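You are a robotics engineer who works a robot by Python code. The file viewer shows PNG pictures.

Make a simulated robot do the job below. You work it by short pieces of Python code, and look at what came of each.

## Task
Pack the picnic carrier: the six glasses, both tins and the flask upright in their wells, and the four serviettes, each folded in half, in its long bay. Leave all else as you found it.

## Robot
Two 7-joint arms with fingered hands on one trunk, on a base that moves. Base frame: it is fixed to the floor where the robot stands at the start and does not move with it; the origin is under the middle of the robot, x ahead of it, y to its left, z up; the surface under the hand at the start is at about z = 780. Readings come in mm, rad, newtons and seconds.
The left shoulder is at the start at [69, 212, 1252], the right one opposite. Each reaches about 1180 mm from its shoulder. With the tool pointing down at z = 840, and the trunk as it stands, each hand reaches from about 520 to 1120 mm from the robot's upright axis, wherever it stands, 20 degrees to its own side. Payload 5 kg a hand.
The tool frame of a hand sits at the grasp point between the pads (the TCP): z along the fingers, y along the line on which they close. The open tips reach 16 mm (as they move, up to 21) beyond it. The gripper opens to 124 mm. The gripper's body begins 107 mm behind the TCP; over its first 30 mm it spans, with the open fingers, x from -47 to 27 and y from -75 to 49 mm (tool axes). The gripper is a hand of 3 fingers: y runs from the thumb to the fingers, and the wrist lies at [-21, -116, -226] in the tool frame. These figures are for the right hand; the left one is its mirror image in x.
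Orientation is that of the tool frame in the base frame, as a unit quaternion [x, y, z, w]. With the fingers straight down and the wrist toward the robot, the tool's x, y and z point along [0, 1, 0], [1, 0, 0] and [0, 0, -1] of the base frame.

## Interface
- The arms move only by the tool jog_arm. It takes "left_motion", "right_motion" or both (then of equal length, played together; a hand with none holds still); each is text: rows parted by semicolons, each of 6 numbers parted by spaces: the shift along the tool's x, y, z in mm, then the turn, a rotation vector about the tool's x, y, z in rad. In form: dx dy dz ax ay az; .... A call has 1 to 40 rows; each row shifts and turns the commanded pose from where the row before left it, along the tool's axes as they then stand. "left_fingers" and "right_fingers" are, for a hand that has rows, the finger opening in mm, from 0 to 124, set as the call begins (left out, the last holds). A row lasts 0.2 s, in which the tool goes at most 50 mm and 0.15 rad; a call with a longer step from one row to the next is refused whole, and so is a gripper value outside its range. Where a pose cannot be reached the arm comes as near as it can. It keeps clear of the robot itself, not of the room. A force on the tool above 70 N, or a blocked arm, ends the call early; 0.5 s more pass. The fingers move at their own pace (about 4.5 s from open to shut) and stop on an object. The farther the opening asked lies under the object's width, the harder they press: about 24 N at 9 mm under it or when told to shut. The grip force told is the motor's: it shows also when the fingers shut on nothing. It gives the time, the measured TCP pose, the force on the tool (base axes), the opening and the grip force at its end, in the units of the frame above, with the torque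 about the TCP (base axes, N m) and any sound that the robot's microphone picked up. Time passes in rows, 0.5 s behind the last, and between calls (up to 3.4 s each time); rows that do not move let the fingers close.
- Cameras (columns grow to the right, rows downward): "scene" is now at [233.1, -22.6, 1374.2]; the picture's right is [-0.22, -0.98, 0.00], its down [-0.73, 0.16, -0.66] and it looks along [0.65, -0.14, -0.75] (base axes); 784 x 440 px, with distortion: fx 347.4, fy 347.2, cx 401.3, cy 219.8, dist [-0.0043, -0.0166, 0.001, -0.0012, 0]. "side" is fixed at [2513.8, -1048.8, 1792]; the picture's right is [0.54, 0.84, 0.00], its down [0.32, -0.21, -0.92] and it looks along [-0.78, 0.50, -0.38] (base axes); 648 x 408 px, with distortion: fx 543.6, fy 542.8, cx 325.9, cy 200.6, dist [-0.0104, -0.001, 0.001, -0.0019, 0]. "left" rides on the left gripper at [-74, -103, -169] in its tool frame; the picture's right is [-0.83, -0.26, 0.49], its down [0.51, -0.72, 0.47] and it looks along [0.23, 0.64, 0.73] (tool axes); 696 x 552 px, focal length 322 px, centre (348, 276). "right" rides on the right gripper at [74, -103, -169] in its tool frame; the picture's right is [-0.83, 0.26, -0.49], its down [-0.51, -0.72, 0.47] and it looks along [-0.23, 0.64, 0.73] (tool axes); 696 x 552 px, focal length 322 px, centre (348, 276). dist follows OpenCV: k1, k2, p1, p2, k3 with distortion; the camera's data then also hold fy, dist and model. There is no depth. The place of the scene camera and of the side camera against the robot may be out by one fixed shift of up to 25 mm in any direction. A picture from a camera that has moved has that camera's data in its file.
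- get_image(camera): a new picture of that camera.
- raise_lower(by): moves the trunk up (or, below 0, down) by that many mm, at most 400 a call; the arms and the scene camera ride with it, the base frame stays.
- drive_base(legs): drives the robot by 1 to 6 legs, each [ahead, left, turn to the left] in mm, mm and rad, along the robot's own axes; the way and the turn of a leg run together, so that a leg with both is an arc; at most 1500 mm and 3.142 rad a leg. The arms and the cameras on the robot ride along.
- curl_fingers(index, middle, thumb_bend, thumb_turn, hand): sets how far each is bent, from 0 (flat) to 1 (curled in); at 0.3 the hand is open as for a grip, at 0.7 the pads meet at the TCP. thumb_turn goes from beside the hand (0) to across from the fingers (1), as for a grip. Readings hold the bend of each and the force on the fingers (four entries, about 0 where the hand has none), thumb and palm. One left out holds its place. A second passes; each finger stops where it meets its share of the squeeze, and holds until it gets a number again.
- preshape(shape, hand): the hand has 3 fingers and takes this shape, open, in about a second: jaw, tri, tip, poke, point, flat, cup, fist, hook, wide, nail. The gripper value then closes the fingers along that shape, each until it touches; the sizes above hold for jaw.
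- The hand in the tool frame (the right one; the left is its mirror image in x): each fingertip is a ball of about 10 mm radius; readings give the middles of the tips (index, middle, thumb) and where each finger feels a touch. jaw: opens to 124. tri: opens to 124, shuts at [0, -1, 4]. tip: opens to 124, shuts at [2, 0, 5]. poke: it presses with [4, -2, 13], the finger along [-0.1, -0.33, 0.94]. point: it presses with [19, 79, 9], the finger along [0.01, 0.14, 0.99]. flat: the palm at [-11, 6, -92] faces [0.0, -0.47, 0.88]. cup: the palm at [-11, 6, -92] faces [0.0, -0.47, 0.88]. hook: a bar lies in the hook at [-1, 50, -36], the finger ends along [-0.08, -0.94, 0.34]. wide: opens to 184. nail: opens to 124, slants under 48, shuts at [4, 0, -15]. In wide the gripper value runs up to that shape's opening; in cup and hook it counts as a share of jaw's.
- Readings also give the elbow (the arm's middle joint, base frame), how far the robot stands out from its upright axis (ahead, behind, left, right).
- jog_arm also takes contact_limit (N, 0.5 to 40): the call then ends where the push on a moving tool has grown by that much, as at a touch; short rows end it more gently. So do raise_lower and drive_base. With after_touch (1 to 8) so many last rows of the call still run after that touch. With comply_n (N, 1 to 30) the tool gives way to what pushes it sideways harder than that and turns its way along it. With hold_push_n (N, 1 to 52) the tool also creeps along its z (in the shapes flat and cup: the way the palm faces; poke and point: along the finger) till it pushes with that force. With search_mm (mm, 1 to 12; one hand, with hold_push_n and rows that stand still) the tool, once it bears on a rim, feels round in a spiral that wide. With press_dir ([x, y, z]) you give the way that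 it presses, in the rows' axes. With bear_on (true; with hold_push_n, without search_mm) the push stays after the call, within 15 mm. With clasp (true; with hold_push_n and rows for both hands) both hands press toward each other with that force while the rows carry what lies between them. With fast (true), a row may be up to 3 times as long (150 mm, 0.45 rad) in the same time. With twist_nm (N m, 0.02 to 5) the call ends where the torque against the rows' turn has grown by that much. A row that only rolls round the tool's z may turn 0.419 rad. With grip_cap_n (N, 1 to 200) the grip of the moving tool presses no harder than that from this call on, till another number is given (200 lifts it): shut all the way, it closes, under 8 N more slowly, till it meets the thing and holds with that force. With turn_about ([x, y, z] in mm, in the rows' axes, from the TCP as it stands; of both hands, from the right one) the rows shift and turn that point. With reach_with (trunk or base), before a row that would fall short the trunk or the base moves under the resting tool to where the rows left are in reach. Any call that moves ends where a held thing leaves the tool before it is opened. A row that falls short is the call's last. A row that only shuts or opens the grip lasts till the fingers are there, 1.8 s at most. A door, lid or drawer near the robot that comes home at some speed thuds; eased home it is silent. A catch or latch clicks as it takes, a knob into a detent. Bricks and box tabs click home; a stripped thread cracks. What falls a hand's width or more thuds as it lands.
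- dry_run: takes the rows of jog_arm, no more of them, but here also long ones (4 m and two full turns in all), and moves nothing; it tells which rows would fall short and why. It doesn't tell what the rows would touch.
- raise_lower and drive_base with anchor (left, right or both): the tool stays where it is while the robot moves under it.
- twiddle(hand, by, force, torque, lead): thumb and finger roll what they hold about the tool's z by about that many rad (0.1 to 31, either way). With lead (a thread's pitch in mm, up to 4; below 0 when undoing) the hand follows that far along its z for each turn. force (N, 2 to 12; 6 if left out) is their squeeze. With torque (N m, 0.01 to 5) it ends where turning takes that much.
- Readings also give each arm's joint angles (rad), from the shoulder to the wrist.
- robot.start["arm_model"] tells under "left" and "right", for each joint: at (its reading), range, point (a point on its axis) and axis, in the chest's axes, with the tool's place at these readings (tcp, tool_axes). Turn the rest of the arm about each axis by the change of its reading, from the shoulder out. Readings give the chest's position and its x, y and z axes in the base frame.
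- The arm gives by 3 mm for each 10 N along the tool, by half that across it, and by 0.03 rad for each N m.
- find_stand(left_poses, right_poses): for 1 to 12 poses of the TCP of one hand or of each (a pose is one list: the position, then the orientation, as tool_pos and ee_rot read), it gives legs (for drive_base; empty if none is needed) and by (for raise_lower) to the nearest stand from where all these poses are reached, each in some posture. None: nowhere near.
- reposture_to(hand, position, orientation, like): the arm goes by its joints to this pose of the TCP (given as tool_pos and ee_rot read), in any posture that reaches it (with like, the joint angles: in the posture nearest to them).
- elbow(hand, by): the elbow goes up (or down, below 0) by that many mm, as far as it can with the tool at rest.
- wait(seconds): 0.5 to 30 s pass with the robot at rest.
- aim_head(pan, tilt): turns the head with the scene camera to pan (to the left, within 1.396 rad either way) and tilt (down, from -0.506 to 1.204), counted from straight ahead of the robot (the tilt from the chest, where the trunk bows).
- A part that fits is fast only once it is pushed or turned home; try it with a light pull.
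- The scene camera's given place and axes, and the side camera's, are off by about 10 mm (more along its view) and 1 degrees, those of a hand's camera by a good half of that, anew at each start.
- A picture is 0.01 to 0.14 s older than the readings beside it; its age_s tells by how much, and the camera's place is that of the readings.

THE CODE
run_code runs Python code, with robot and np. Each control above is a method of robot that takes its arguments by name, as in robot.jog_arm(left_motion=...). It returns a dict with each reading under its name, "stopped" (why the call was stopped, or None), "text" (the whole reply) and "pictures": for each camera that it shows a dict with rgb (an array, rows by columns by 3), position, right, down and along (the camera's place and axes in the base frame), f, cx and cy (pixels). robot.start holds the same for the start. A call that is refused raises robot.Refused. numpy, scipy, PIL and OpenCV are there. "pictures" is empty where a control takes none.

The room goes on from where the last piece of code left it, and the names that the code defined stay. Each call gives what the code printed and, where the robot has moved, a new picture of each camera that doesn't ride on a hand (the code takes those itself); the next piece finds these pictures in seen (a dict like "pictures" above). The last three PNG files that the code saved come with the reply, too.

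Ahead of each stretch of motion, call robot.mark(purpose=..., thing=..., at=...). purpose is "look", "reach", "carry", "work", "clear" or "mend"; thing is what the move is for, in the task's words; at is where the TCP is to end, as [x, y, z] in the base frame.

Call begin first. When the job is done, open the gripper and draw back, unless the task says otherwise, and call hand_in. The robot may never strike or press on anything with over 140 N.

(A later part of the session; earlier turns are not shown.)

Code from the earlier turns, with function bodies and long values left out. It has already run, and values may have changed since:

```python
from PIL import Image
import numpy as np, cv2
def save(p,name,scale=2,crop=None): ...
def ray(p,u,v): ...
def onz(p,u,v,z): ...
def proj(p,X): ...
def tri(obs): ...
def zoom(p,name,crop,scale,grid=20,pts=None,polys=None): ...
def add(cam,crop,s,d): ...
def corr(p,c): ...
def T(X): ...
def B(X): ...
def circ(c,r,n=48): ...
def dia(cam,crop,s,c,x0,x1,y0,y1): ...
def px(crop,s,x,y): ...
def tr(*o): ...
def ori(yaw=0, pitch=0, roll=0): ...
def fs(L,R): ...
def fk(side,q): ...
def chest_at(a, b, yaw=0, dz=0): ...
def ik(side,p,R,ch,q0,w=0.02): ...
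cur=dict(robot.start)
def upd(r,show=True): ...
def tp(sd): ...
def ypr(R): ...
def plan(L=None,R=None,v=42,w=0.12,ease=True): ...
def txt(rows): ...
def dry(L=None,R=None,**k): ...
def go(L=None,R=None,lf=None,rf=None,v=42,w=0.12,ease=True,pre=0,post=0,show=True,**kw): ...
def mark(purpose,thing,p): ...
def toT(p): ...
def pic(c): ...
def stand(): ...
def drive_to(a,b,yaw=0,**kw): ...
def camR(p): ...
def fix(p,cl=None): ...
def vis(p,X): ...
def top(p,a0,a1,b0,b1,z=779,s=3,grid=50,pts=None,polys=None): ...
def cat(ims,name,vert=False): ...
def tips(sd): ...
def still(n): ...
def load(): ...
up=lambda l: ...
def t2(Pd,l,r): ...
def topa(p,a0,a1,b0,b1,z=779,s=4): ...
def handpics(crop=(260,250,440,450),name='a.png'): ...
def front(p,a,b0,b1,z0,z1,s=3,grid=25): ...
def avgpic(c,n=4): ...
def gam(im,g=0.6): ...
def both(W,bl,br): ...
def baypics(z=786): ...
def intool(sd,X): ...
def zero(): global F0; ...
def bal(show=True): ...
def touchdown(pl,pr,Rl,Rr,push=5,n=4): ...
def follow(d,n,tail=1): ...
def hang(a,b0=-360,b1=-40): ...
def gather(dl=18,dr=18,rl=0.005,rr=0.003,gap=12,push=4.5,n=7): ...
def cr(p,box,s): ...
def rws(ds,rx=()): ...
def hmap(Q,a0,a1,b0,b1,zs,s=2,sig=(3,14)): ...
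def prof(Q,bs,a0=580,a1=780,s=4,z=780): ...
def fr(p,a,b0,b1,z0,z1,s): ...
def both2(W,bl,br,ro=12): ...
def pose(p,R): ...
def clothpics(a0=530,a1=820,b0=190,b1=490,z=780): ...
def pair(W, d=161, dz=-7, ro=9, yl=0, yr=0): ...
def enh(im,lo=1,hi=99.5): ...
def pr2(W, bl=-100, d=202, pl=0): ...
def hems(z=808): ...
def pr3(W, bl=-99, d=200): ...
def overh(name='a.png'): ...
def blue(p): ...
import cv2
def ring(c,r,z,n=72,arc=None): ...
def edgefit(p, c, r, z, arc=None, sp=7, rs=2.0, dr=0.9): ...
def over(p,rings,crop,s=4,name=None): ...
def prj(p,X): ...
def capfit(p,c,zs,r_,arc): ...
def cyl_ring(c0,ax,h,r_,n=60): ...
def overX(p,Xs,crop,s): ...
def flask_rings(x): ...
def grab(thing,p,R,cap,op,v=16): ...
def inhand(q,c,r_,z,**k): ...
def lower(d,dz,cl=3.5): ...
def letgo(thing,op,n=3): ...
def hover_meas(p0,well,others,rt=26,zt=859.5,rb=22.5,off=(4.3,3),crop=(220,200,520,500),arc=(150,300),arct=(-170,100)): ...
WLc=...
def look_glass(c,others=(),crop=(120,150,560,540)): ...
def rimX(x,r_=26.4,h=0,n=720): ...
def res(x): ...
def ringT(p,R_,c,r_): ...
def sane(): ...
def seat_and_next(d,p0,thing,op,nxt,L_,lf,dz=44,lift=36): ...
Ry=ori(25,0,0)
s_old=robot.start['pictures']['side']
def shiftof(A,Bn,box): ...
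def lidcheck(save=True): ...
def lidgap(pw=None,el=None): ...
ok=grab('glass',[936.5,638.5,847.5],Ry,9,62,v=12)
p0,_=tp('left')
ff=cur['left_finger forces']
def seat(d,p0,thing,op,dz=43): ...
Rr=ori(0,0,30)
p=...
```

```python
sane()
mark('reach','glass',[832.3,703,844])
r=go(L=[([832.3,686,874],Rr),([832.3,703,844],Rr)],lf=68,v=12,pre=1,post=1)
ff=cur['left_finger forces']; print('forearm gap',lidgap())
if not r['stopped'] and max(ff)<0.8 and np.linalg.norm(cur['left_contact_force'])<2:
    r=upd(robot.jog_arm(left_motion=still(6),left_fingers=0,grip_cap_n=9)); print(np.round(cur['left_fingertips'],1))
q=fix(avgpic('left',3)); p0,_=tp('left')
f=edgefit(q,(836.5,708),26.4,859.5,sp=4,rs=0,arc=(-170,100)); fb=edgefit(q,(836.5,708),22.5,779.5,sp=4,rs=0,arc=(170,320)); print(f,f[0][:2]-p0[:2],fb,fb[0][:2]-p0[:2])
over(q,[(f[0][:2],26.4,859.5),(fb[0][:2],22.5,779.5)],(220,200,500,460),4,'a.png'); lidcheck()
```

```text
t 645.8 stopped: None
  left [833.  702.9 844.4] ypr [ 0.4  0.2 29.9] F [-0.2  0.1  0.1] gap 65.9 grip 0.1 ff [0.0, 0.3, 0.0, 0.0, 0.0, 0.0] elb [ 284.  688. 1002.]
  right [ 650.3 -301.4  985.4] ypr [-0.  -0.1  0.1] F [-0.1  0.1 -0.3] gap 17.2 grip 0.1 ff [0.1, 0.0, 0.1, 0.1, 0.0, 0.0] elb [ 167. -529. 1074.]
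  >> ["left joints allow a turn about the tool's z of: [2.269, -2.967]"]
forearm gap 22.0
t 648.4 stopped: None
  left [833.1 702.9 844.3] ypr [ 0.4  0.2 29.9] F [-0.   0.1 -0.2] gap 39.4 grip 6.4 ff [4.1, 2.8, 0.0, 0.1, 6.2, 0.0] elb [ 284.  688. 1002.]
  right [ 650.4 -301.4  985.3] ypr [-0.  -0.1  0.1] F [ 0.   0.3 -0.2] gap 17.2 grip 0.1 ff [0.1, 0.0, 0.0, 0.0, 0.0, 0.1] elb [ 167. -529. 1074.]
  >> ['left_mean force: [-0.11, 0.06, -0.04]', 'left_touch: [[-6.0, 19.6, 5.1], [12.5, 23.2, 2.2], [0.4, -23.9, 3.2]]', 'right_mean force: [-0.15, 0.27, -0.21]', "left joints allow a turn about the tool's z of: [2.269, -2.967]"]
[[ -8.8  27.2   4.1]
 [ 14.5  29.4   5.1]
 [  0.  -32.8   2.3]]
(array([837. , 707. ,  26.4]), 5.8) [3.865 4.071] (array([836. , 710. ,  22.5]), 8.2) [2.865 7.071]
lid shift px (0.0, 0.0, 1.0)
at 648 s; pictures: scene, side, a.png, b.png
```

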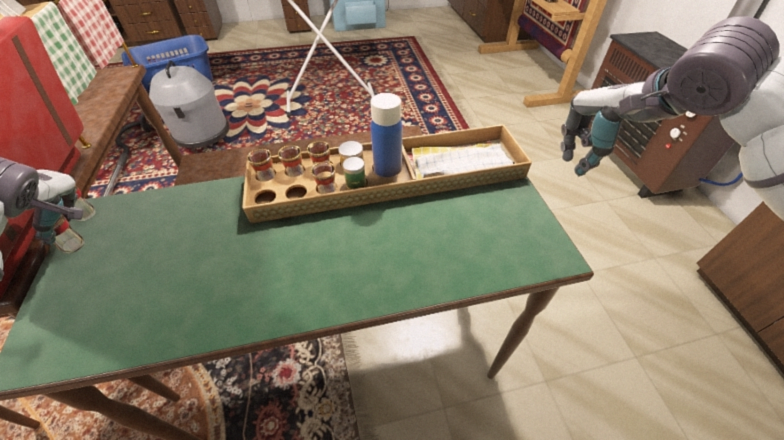

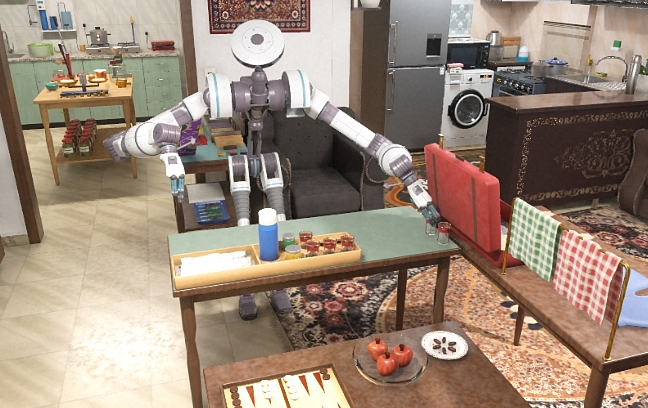

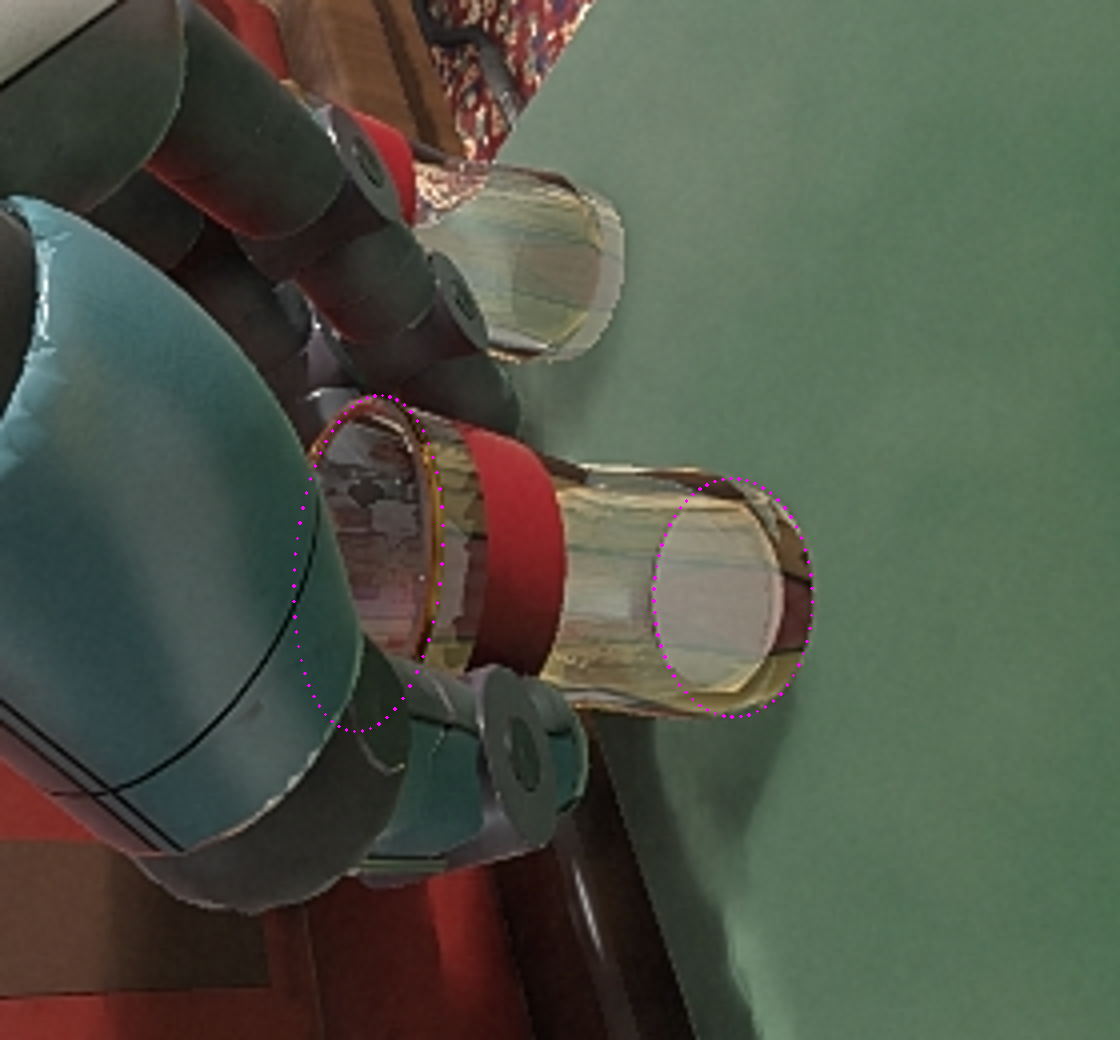

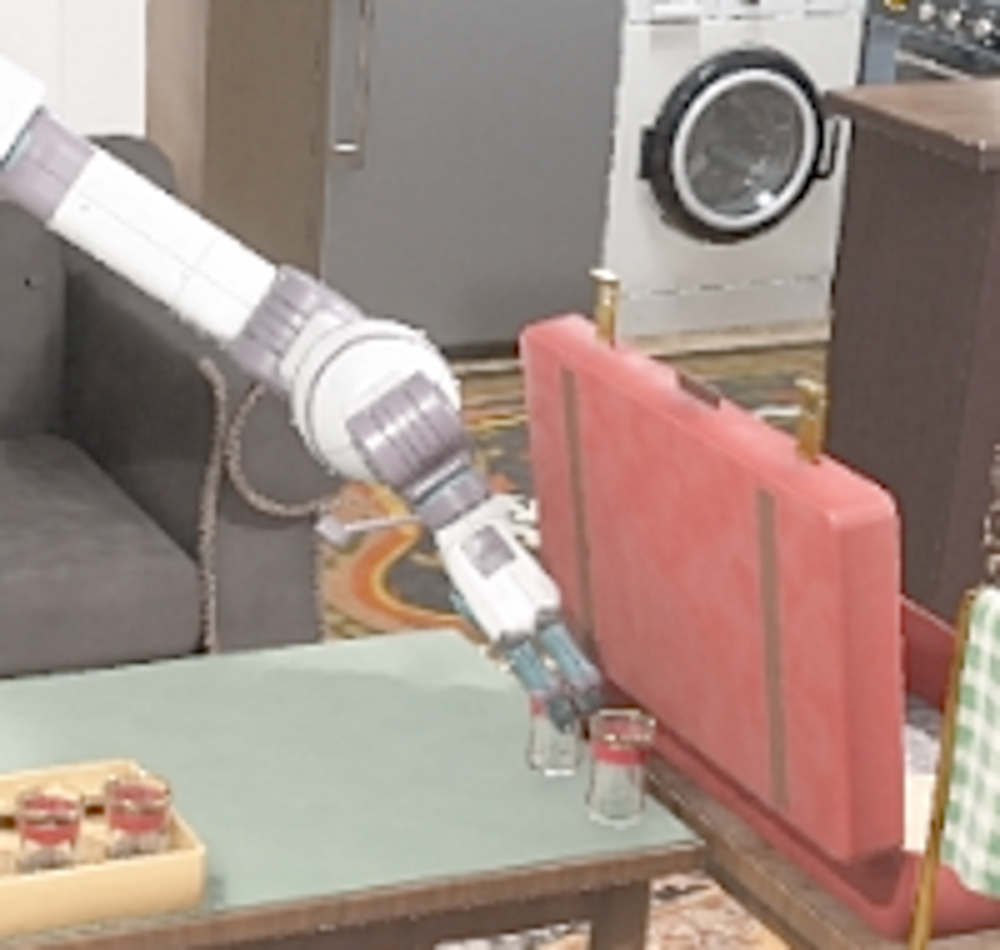

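```python
sane()
p0,R0=tp('left'); ff=cur['left_finger forces']; print(np.round(p0,1),ff,cur['left_finger_gap'])
assert np.linalg.norm(p0-[833.1,702.9,844.3])<3 and ff[4]>5 and min(ff[:2])>1
L=[([833,695,862],Rr),([835,640,895],Rr),([848,430,920],Rr),([858,310,920],Rr),([862.5,238,906],Rr),([863.6,219.8,889],Rr)]
d_=dry(L=L)
if 'every row' in d_['text']:
    mark('carry','glass',[863.6,219.8,851])
    r=go(L=L,v=[14,28,40,40,30,12],post=2)
    d=hover_meas(p0,'N2',['N1'],rt=26.4,off=(3.4,6),arc=(170,320),crop=(220,200,540,520))
    lidcheck(False)
```

```text
[833.1 702.9 844.3] [4.1, 2.8, 0.0, 0.1, 6.2, 0.0] 39.4
14 rows: every row is in reach
left fingertips at the last pose, as now bent (base frame): [[914.0, -27.0, 879.0], [922.0, -8.0, 891.0], [858.0, -5.0, 885.0]]
t 652.7 stopped: None
  left [862.3 219.7 887.8] ypr [-0.1 -0.  30. ] F [ 0.   0.2 -0.6] gap 39.4 grip 8.8 ff [5.6, 3.0, 0.0, 0.0, 8.8, 0.0] elb [450. 427. 960.]
  right [ 650.5 -301.4  985.2] ypr [-0.  -0.1  0.1] F [-0.1  0.5 -0.3] gap 17.2 grip 0.0 ff [0.0, 0.0, 0.1, 0.0, 0.1, 0.1] elb [ 167. -529. 1074.]
  >> ['left_mean force: [0.1, 0.13, -0.66]', 'left_touch: [[-6.4, 19.8, 4.8], [12.7, 21.7, 2.1], [0.7, -23.7, 3.2]]', 'right_mean force: [-0.1, 0.35, -0.35]', "left joints allow a turn about the tool's z of: [2.443, -1.745]"]
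N1 (array([865.25, 296.  ,  24.95]), 6.9)
numpy/_core/fromnumeric.py:3860: RuntimeWarning: Mean of empty slice.
  return _methods._mean(a, axis=axis, dtype=dtype,
numpy/_core/_methods.py:144: RuntimeWarning: invalid value encountered in scalar divide
  ret = ret.dtype.type(ret / rcount)
well [nan nan] top (array([869.19, 227.16,  26.4 ]), 9.6) [6.9 7.5] bot (array([866.19, 225.66,  22.5 ]), 11.2) [3.9 6. ]
shift [nan nan]
lid shift px (0.0, 0.0, 1.0)
at 653 s; pictures: scene, side, a.png
```

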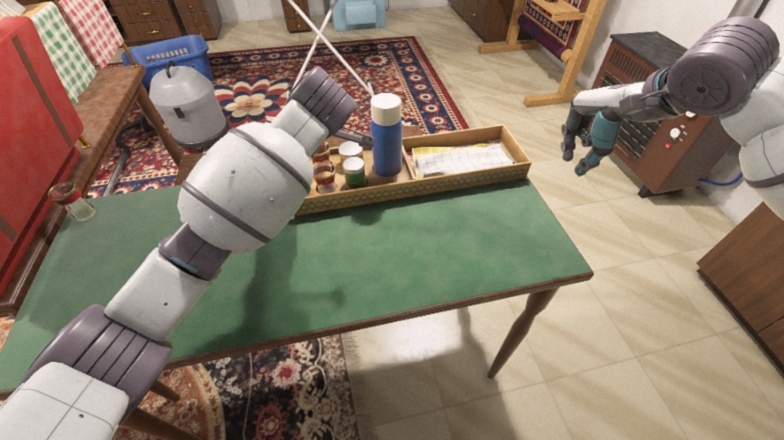

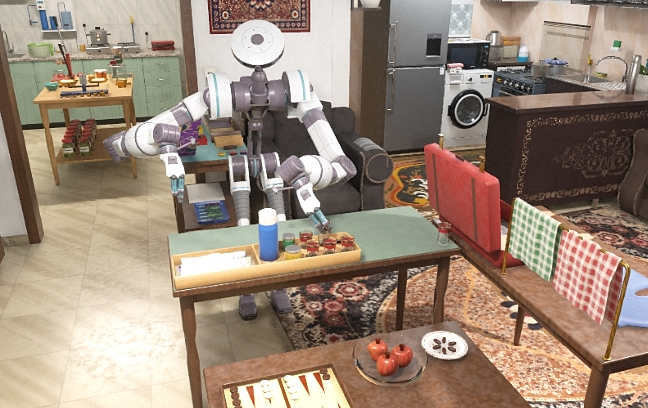

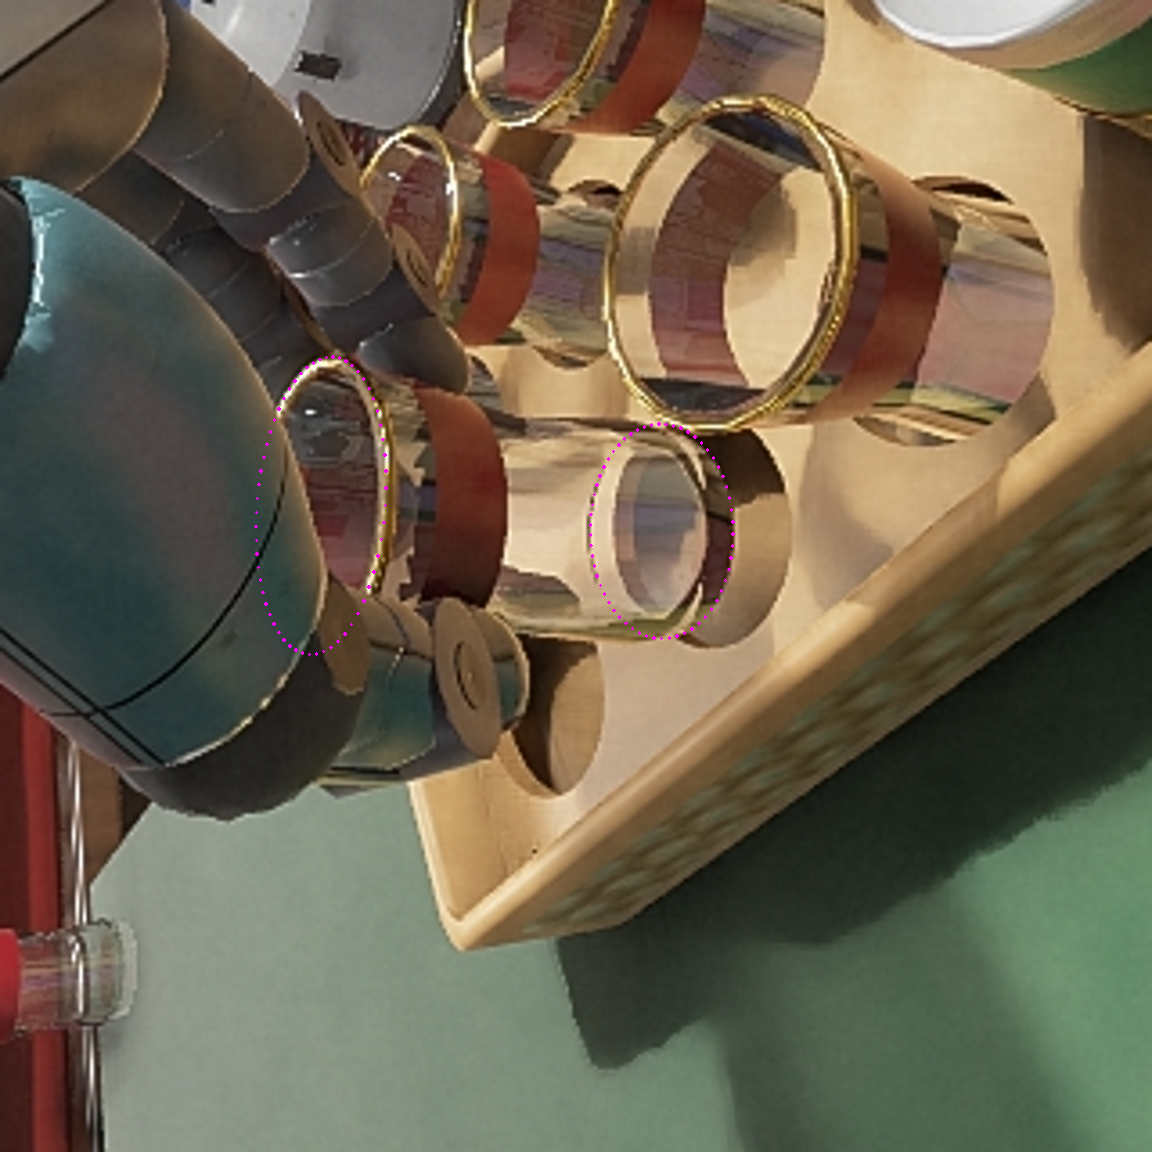

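```python
def hover_meas2(p0,well,refs,off=(3.4,6),crop=(300,250,540,480)):
    q=fix(avgpic('left',4)); p,_=tp('left'); dz=p[2]-p0[2]
    w=edgefit(q,WLc[well],25.3,810,sp=4,rs=0,arc=(165,315)); print(well,w,np.round(w[0][:2]-WLc[well],1))
    rs_=[(w[0][:2],25.3,810)]
    for k,arc in refs:
        f=edgefit(q,WLc[k],25.3,810,sp=4,rs=0,arc=arc); print(k,f,np.round(f[0][:2]-WLc[k],1)); rs_.append((f[0][:2],25.3,810))
    fb=edgefit(q,p[:2]+off,22.5,779.5+dz,sp=4,rs=0,arc=(170,320)); print('foot',fb,np.round(fb[0][:2]-p[:2],1))
    over(q,rs_+[(fb[0][:2],22.5,779.5+dz)],crop,4.6,'a.png')
    return w[0][:2],fb[0][:2]
w_,fb_=hover_meas2(p0,'N2',[('N1',(130,290)),('N3',(170,340))]); print(w_-fb_)
```

```text
N2 (array([866.35, 224.65,  25.3 ]), 12.8) [-0.8 -0.8]
N1 (array([865.55, 296.  ,  25.3 ]), 9.9) [-0.8 -0.5]
N3 (array([867.2 , 153.85,  25.3 ]), 11.0) [-0.5 -0.8]
foot (array([866.19, 225.66,  22.5 ]), 11.7) [3.9 6. ]
[ 0.16 -1.01]
at 653 s; pictures: a.png
```

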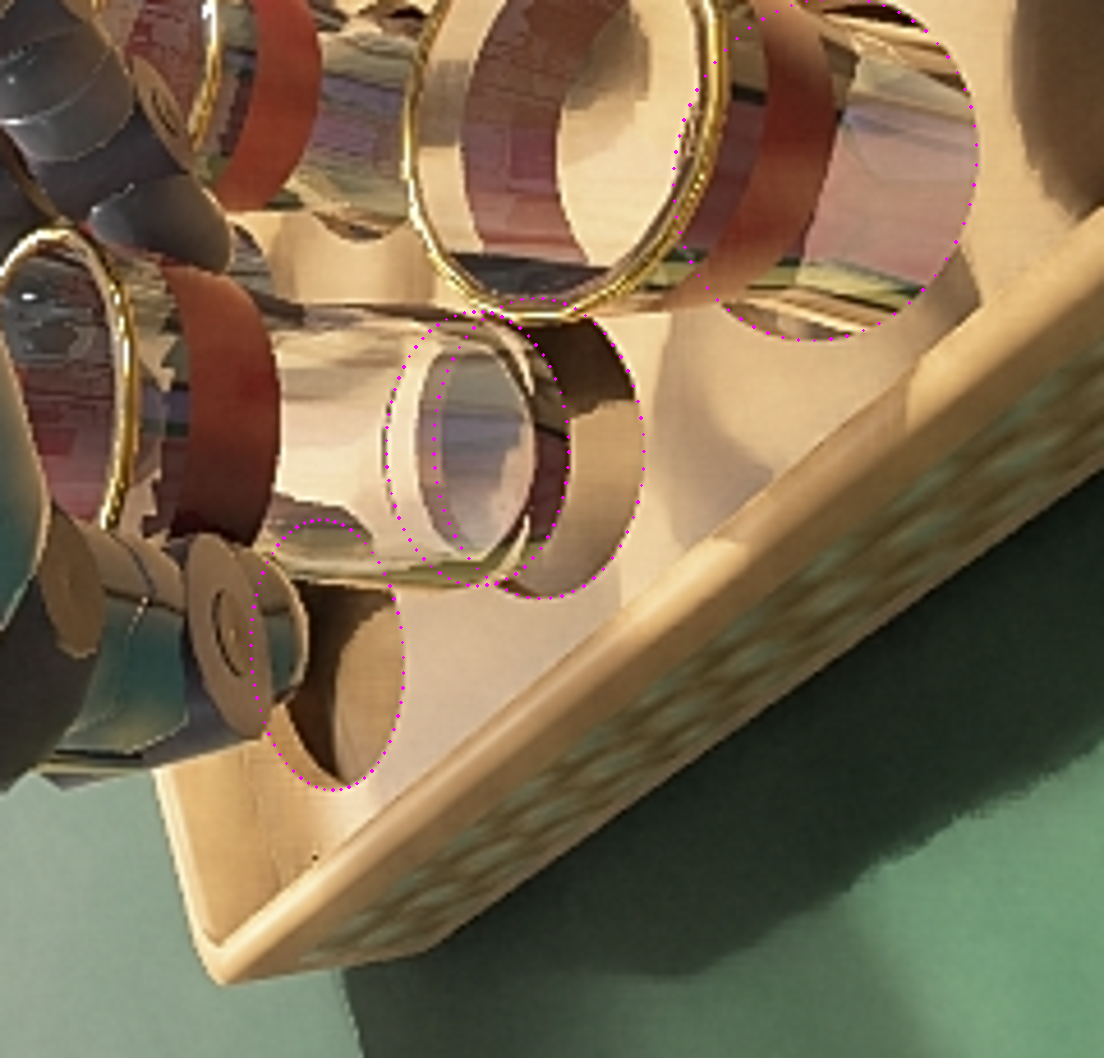

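```python
if seat([0.3,-0.3],p0,'glass',58,dz=42):
    p,R_=tp('left'); mark('reach','glass',[931,674,888])
    L=[(p+[-1.2,0,8],R_),(p+[-1.2,0,44],R_),([868,285,915],Rr),([922,590,908],Rr),([931,674,888],Rr)]
    d_=dry(L=L)
    if 'every row' in d_['text']:
        r=go(L=L,v=[10,18,34,42,22],post=2)
        print('forearm gap',lidgap()); lidcheck()
        q=fix(avgpic('left',3))
        f5=edgefit(q,(935,715),26.4,859.5,sp=7,rs=0); fb=edgefit(q,(935,716),22.5,779.5,sp=7,rs=0,arc=(170,320)); print(f5,fb)
        over(q,[(f5[0][:2],26.4,859.5),(fb[0][:2],22.5,779.5)],(200,200,520,480),3.8,'a.png')
```

```text
t 655.2 stopped: stopped in row 9 (left hand): the force on the tool changed by as much as was asked; the commanded pose now lies on the row's line, as far along as the tool got
  left [862.9 219.5 850.6] ypr [-0.1 -0.  30. ] F [-0.2  0.  -0.6] gap 39.8 grip 9.2 ff [6.1, 3.4, 0.0, 0.1, 9.1, 0.1] elb [439. 424. 946.]
  right [ 650.6 -301.4  985.2] ypr [-0.  -0.1  0.1] F [-0.2  0.4 -0.5] gap 17.2 grip 0.0 ff [0.0, 0.0, 0.0, 0.1, 0.0, 0.0] elb [ 167. -529. 1074.]
  >> ['left_touch: [[-7.2, 20.6, 5.1], [13.2, 21.7, 1.9], [0.9, -24.1, 2.9]]', "left joints allow a turn about the tool's z of: [2.443, -1.745]", "stopped in row 9 (left hand): the force on the tool changed by as much as was asked; the commanded pose now lies on the row's line, as far along as the tool got"]
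sank 37.2
height over pick-up 6.3
open 56.2 [0.0, 0.6, 0.0, 0.0, 0.0, 0.1] [-0.3, 0.0, 0.3] [[-8.4, 37.4, 4.4], [15.8, 39.7, 4.9], [0.6, -40.1, 3.3]] None
14 rows: every row is in reach
left fingertips at the last pose, as now bent (base frame): [[1111.0, 391.0, 880.0], [1117.0, 411.0, 892.0], [1037.0, 418.0, 885.0]]
t 661.1 stopped: None
  left [930.7 674.2 888.4] ypr [-0.2 -0.1 29.9] F [-0.1  0.1  0. ] gap 56.2 grip 0.0 ff [0.1, 0.0, 0.0, 0.0, 0.0, 0.0] elb [ 381.  629. 1022.]
  right [ 650.4 -301.4  985.4] ypr [-0.  -0.1  0.1] F [-0.1  0.4 -0.3] gap 17.2 grip 0.0 ff [0.0, 0.0, 0.0, 0.1, 0.0, 0.0] elb [ 167. -529. 1074.]
  >> ['left_mean force: [0.05, -0.02, 0.0]', 'right_mean force: [-0.15, 0.3, -0.37]', "left joints allow a turn about the tool's z of: [1.396, -1.92]"]
forearm gap 34.3
lid shift px (0.0, 0.0, 1.0)
(array([933. , 718. ,  26.4]), 5.7) (array([930.75, 716.5 ,  22.5 ]), 10.2)
at 661 s; pictures: scene, side, b.png, a.png
```

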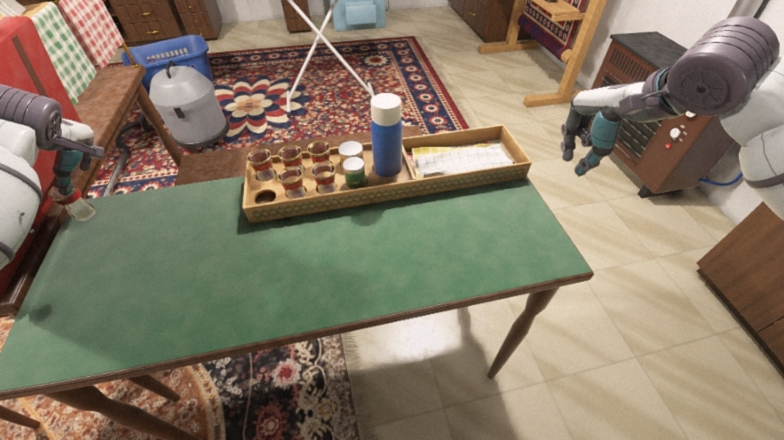

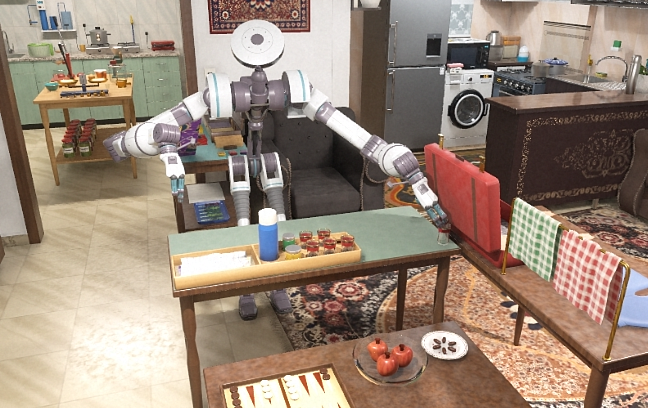

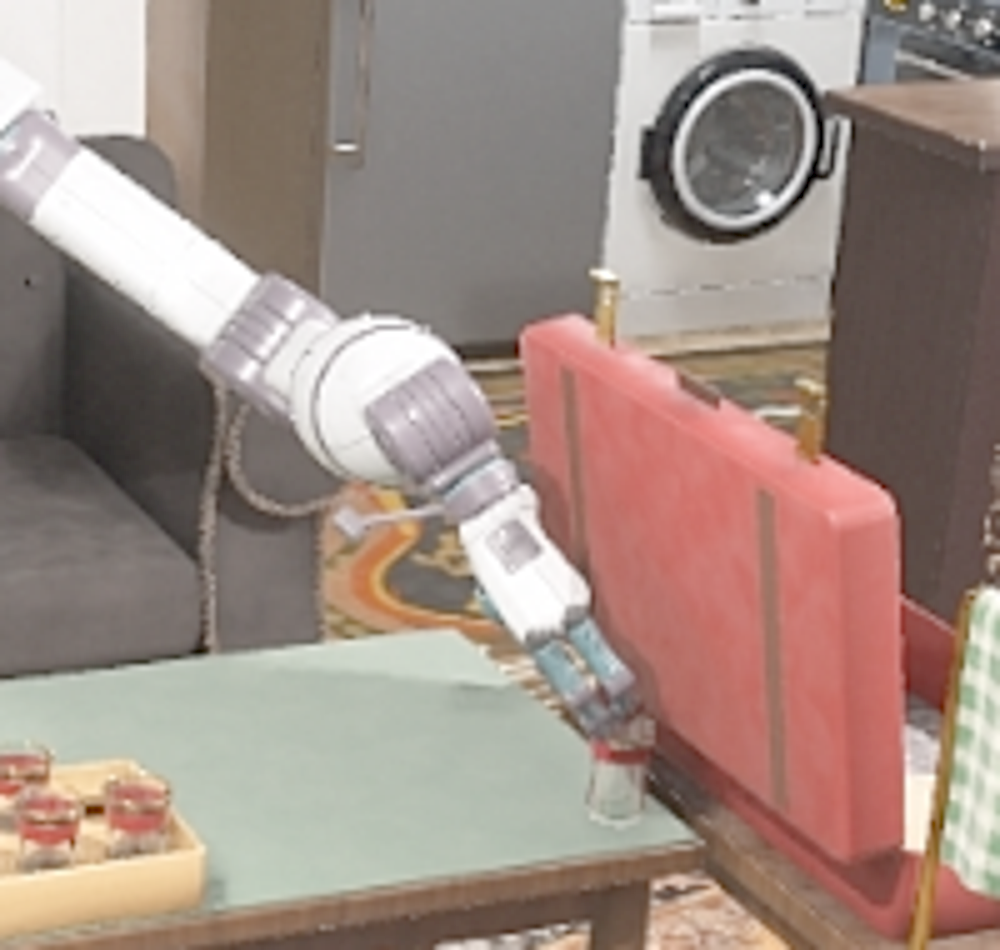

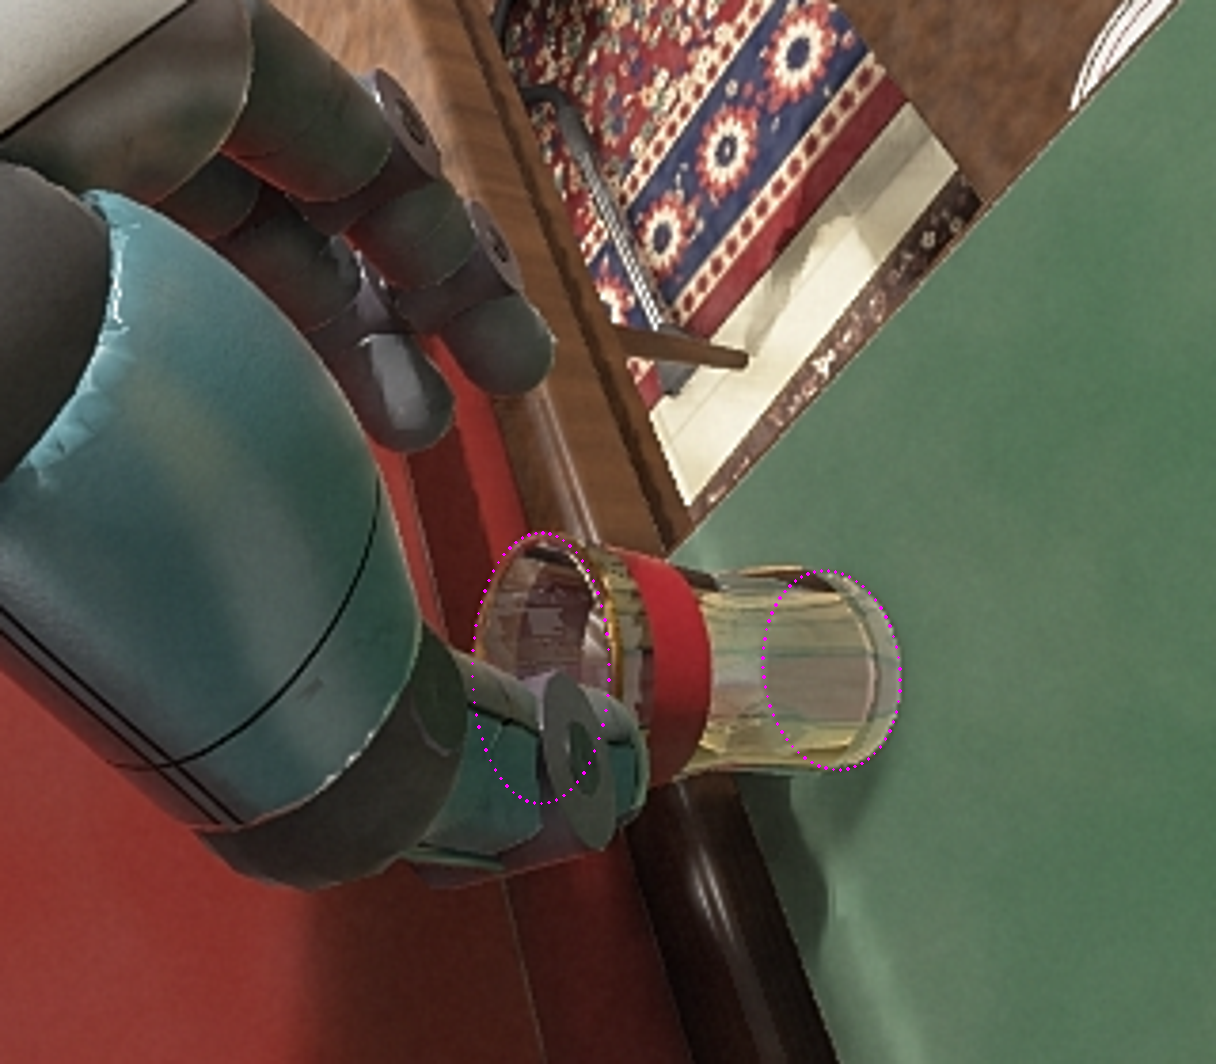

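```python
sane()
Rr2=ori(0,0,33); pt=np.array([927.4,710,843.6])
print('predicted gap',lidgap(pt+Rr2@np.array([21,-116,-226.]),T(cur['left_elbow'])+[-12,3,-6]))
mark('reach','glass',pt)
r=go(L=[([927.4,692,873],Rr2),(pt,Rr2)],lf=68,v=12,pre=1,post=1)
ff=cur['left_finger forces']; print('forearm gap',lidgap())
if not r['stopped'] and max(ff)<0.8 and np.linalg.norm(cur['left_contact_force'])<2:
    r=upd(robot.jog_arm(left_motion=still(7),left_fingers=0,grip_cap_n=9)); print(np.round(cur['left_fingertips'],1))
q=fix(avgpic('left',3)); p0,_=tp('left')
fb=edgefit(q,(930.7,716.5),22.5,779.5,sp=4,rs=0,arc=(170,320)); print(fb,fb[0][:2]-p0[:2])
over(q,[(fb[0][:2],26.4,859.5),(fb[0][:2],22.5,779.5)],(220,200,500,460),3,'a.png'); lidcheck(False)
```

```text
predicted gap 21.9
t 663.3 stopped: None
  left [926.4 709.5 843.2] ypr [ 0.1 -0.2 33.1] F [-0.2  0.1  0.1] gap 65.9 grip 0.1 ff [0.0, 0.0, 0.1, 0.0, 0.1, 0.1] elb [ 370.  630. 1011.]
  right [ 650.4 -301.3  985.3] ypr [-0.  -0.1  0.1] F [-0.2  0.4 -0.4] gap 17.2 grip 0.0 ff [0.1, 0.1, 0.1, 0.1, 0.0, 0.1] elb [ 167. -529. 1074.]
  >> ["left joints allow a turn about the tool's z of: [1.222, -1.745]"]
forearm gap 23.3
t 666.3 stopped: None
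  left [926.5 709.4 843.6] ypr [ 0.3 -0.  33. ] F [-0.2 -0.1  0. ] gap 37.8 grip 6.5 ff [2.7, 2.8, 0.1, 0.0, 5.8, 0.1] elb [ 370.  630. 1011.]
  right [ 650.4 -301.4  985.3] ypr [-0.  -0.1  0.1] F [-0.2  0.1 -0.2] gap 17.2 grip 0.2 ff [0.1, 0.0, 0.0, 0.1, 0.1, 0.1] elb [ 167. -529. 1074.]
  >> ['left_mean force: [-0.07, -0.03, -0.07]', 'left_touch: [[-5.4, 19.0, 5.5], [14.9, 21.4, 3.3], [3.0, -24.9, 3.0]]', 'right_mean force: [-0.18, 0.4, -0.32]', "left joints allow a turn about the tool's z of: [1.222, -1.745]"]
[[ -6.9  25.3   5. ]
 [ 15.2  28.2   5.1]
 [  0.6 -32.8   3.9]]
(array([929.45, 716.5 ,  22.5 ]), 8.5) [2.936 7.058]
lid shift px (0.0, 0.0, 1.0)
at 666 s; pictures: scene, side, a.png
```

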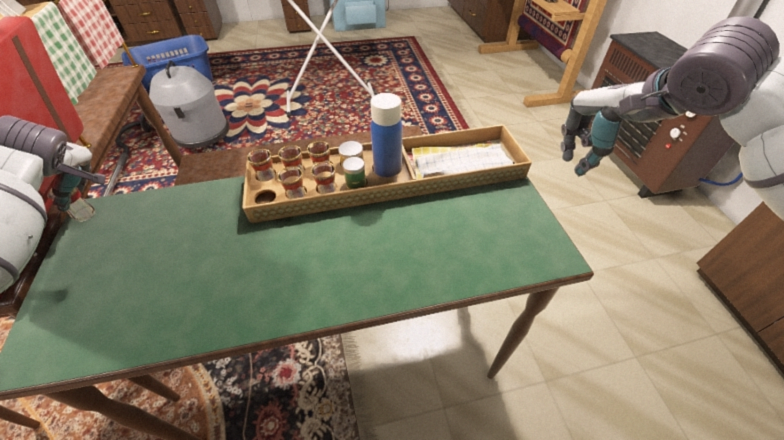

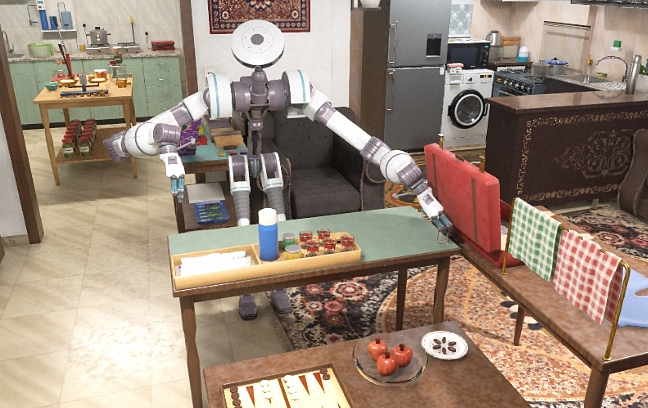

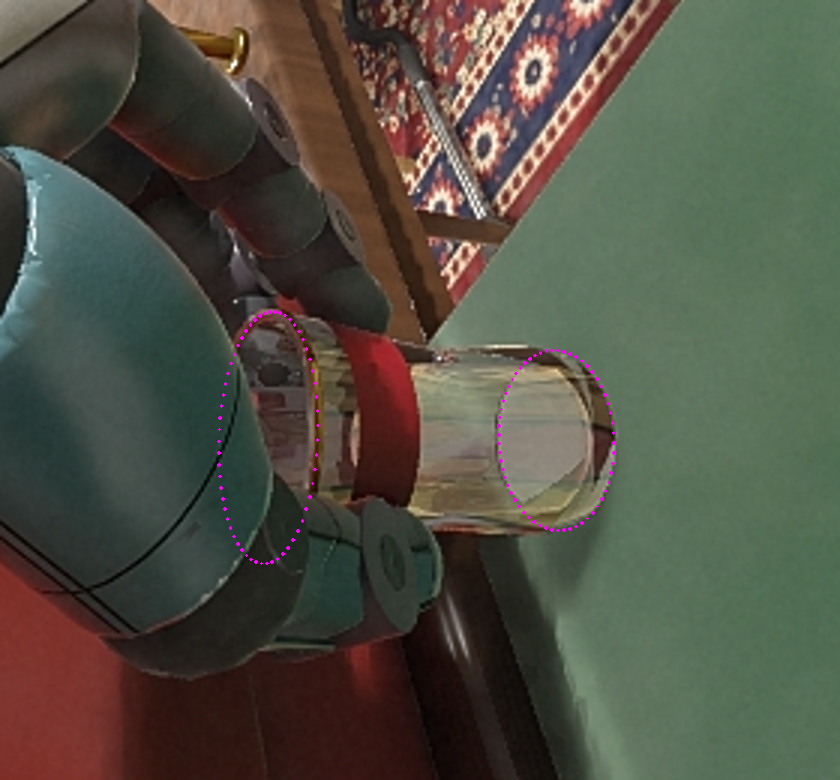

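```python
sane()
L=[([926.3,701,861],Rr2),([918,640,895],Rr2),([872,440,920],Rr2),([862.5,345,920],Rr2),([862.4,300,910],Rr2),([862.4,290,889],Rr2)]
d_=dry(L=L)
if 'every row' in d_['text']:
    mark('carry','glass',[862.4,290,850])
    r=go(L=L,v=[14,28,40,36,24,12],post=2)
    w_,fb_=hover_meas2(p0,'N1',[('N2',(170,340))],off=(3,7)); print(w_-fb_)
    lidcheck(False)
```

```text
12 rows: every row is in reach
left fingertips at the last pose, as now bent (base frame): [[933.0, 42.0, 879.0], [940.0, 61.0, 892.0], [877.0, 64.0, 884.0]]
t 670.2 stopped: None
  left [862.  289.8 887.2] ypr [ 0.  -0.2 33.2] F [-0.2 -0.1 -0.9] gap 37.1 grip 9.2 ff [4.2, 3.9, 0.0, 0.1, 7.9, 0.0] elb [434. 468. 956.]
  right [ 650.4 -301.4  985.3] ypr [-0.  -0.1  0.1] F [-0.1  0.3 -0.4] gap 17.2 grip 0.1 ff [0.2, 0.0, 0.0, 0.0, 0.0, 0.0] elb [ 167. -529. 1074.]
  >> ['left_mean force: [0.07, -0.09, -0.9]', 'left_touch: [[-6.4, 18.5, 5.8], [14.0, 20.7, 3.4], [3.2, -24.5, 4.1]]', 'right_mean force: [-0.11, 0.31, -0.28]', "left joints allow a turn about the tool's z of: [2.618, -2.094]"]
N1 (array([865.3 , 295.25,  25.3 ]), 11.9) [-1.  -1.2]
N2 (array([866.6 , 223.65,  25.3 ]), 11.6) [-0.5 -1.8]
foot (array([869.53, 300.51,  22.5 ]), 11.4) [ 7.5 10.7]
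[-4.23 -5.26]
lid shift px (0.0, 0.0, 1.0)
at 670 s; pictures: scene, side, a.png
```

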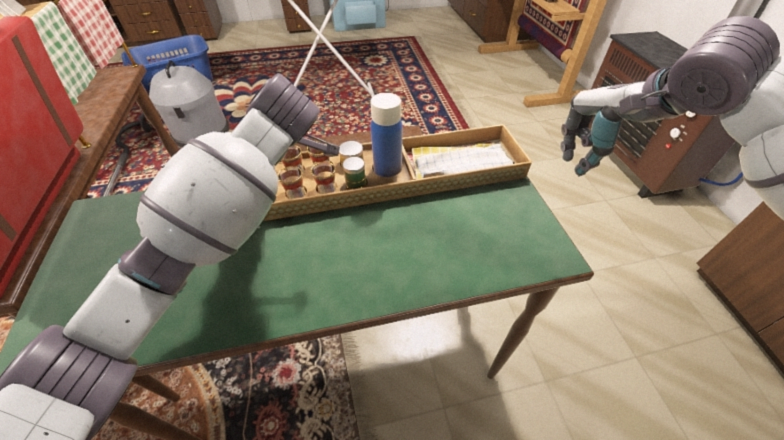

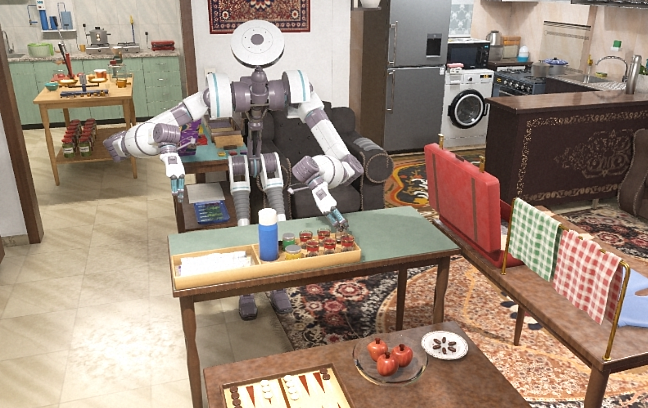

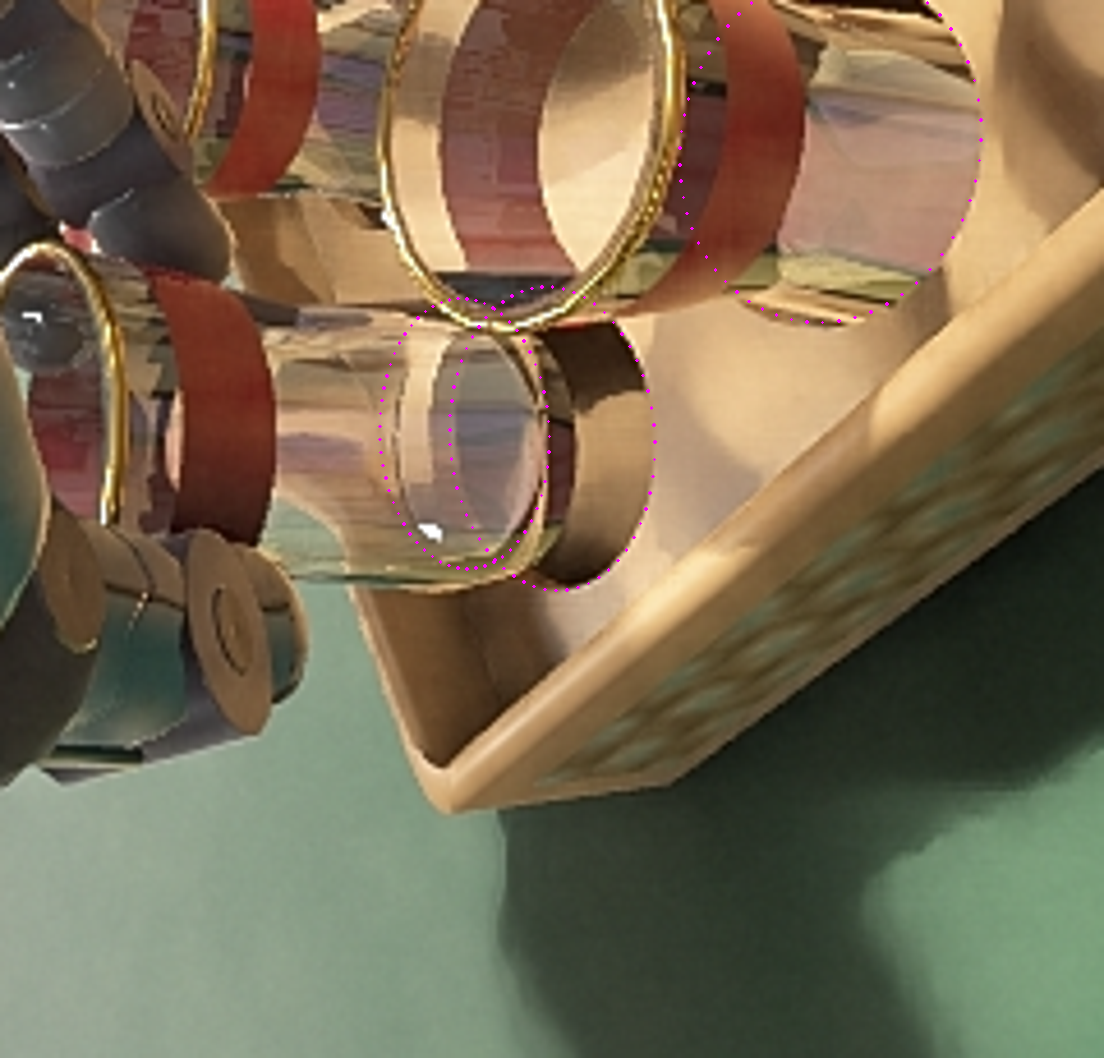

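```python
q=fix(avgpic('left',4)); p,_=tp('left'); dz=p[2]-p0[2]
c_=p[:2]+[2.9,7.06]
fb=edgefit(q,c_,22.5,779.5+dz,sp=1,rs=0,arc=(150,320)); print(c_,fb,w_-c_,w_-fb[0][:2])
cat([over(q,[(c_,22.5,779.5+dz),(w_,25.3,810)],(350,295,460,395),7.5),over(q,[(fb[0][:2],22.5,779.5+dz)],(350,295,460,395),7.5)],'a.png')
```

```text
[864.926 296.82 ] (array([864.93, 296.57,  22.5 ]), 11.1) [ 0.374 -1.57 ] [ 0.37 -1.32]
at 670 s; pictures: a.png
```

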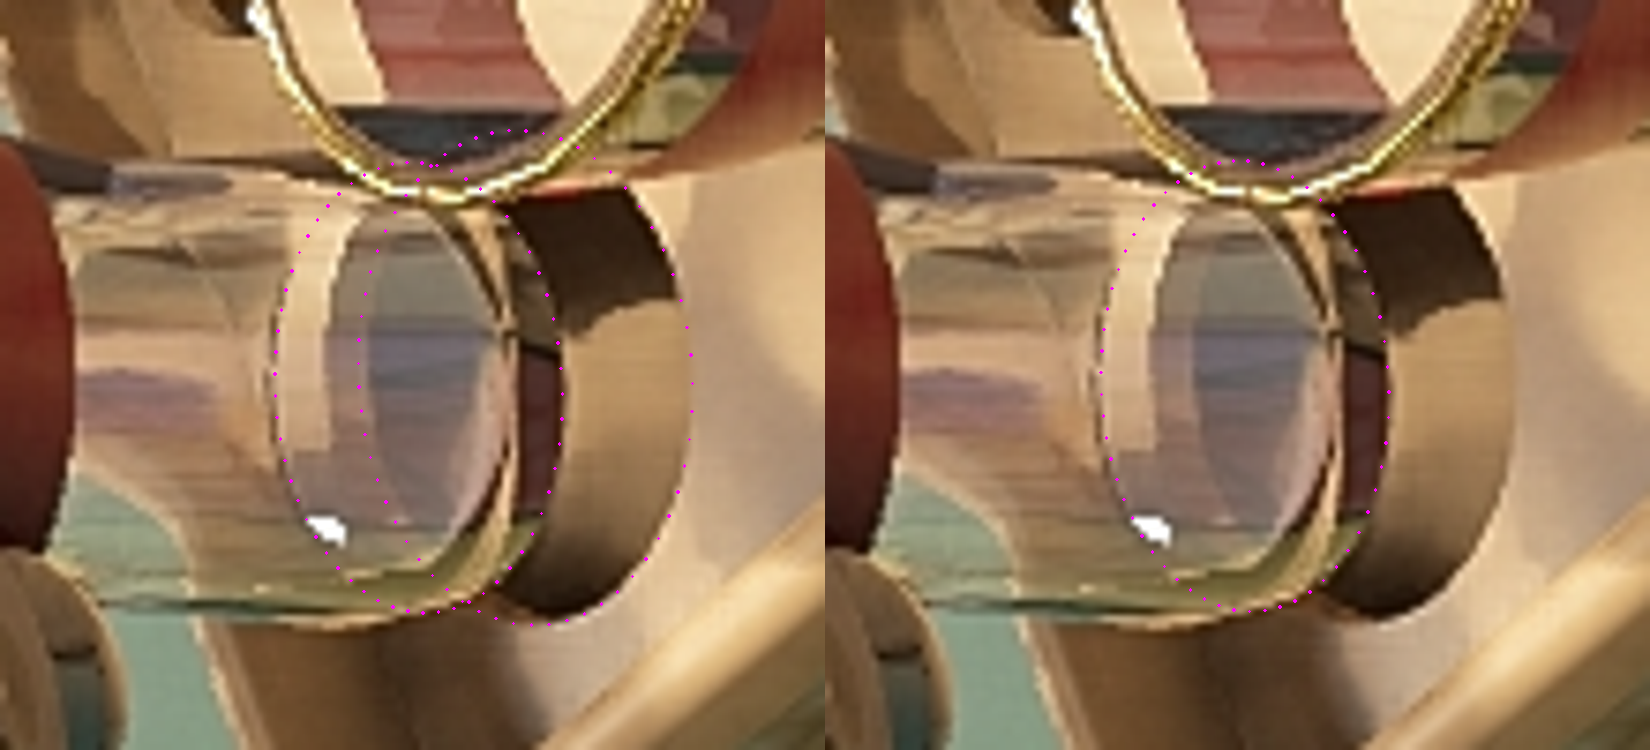

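```python
if seat([0.6,-0.6],p0,'glass',58,dz=42):
    p,R_=tp('left'); mark('clear','glass',[650,300,1000])
    L=[(p+[-1.2,0,8],R_),(p+[-1.2,0,46],R_),([820,292,950],ori(0,0,22)),([650,300,1000],ori(0,0,0))]
    d_=dry(L=L)
    if 'every row' in d_['text']:
        r=go(L=L,v=[10,18,32,38],post=2)
        lidcheck(False)
        Q={c:avgpic(c,3) for c in ['left','right']}
        cat([Image.fromarray(Q[c]['rgb']).resize((974,773),Image.BICUBIC) for c in ['left','right']],'a.png')
        sc=avgpic('scene',4); cr(sc,(225,80,545,235),5.5).save('b.png')
        s6=avgpic('side',4); cr(s6,(160,195,380,300),8).save('c.png')
```

```text
t 672.7 stopped: stopped in row 9 (left hand): the force on the tool changed by as much as was asked; the commanded pose now lies on the row's line, as far along as the tool got
  left [863.2 289.2 851.1] ypr [ 0.1 -0.1 33.1] F [-0.4  0.2  1. ] gap 37.4 grip 9.1 ff [4.6, 4.7, 0.0, 0.1, 8.1, 0.0] elb [425. 466. 944.]
  right [ 650.3 -301.3  985.3] ypr [-0.  -0.1  0.1] F [-0.1 -0.  -0.2] gap 17.2 grip 0.1 ff [0.1, 0.0, 0.0, 0.1, 0.0, 0.0] elb [ 167. -529. 1074.]
  >> ['left_touch: [[-6.1, 18.7, 5.7], [13.8, 21.2, 3.3], [2.1, -24.0, 4.0]]', "left joints allow a turn about the tool's z of: [2.618, -2.094]", "stopped in row 9 (left hand): the force on the tool changed by as much as was asked; the commanded pose now lies on the row's line, as far along as the tool got"]
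sank 36.1
height over pick-up 7.5
open 58.1 [0.0, 0.1, 0.1, 0.0, 0.0, 0.0] [0.0, 0.1, 0.0] [[-9.1, 38.8, 4.6], [14.9, 38.7, 5.1], [0.4, -40.4, 4.2]] None
8 rows: every row is in reach
left fingertips at the last pose, as now bent (base frame): [[741.0, 100.0, 994.0], [748.0, 124.0, 994.0], [667.0, 130.0, 995.0]]
t 677.6 stopped: None
  left [649.7 301.4 999.5] ypr [-0.3  0.2  0. ] F [-0.   0.1 -0.1] gap 57.7 grip 0.0 ff [0.1, 0.0, 0.0, 0.1, 0.0, 0.1] elb [329. 552. 904.]
  right [ 650.6 -301.7  985. ] ypr [-0.  -0.1  0.1] F [-0.4  0.1 -0.3] gap 17.2 grip 0.1 ff [0.0, 0.0, 0.1, 0.0, 0.0, 0.0] elb [ 167. -529. 1074.]
  >> ['left_mean force: [-0.62, 0.06, -0.11]', 'right_mean force: [-0.38, 0.19, -0.29]', "left joints allow a turn about the tool's z of: [4.189, -1.745]"]
lid shift px (0.0, 0.0, 1.0)
at 678 s; pictures: scene, side, a.png, b.png, c.png
```

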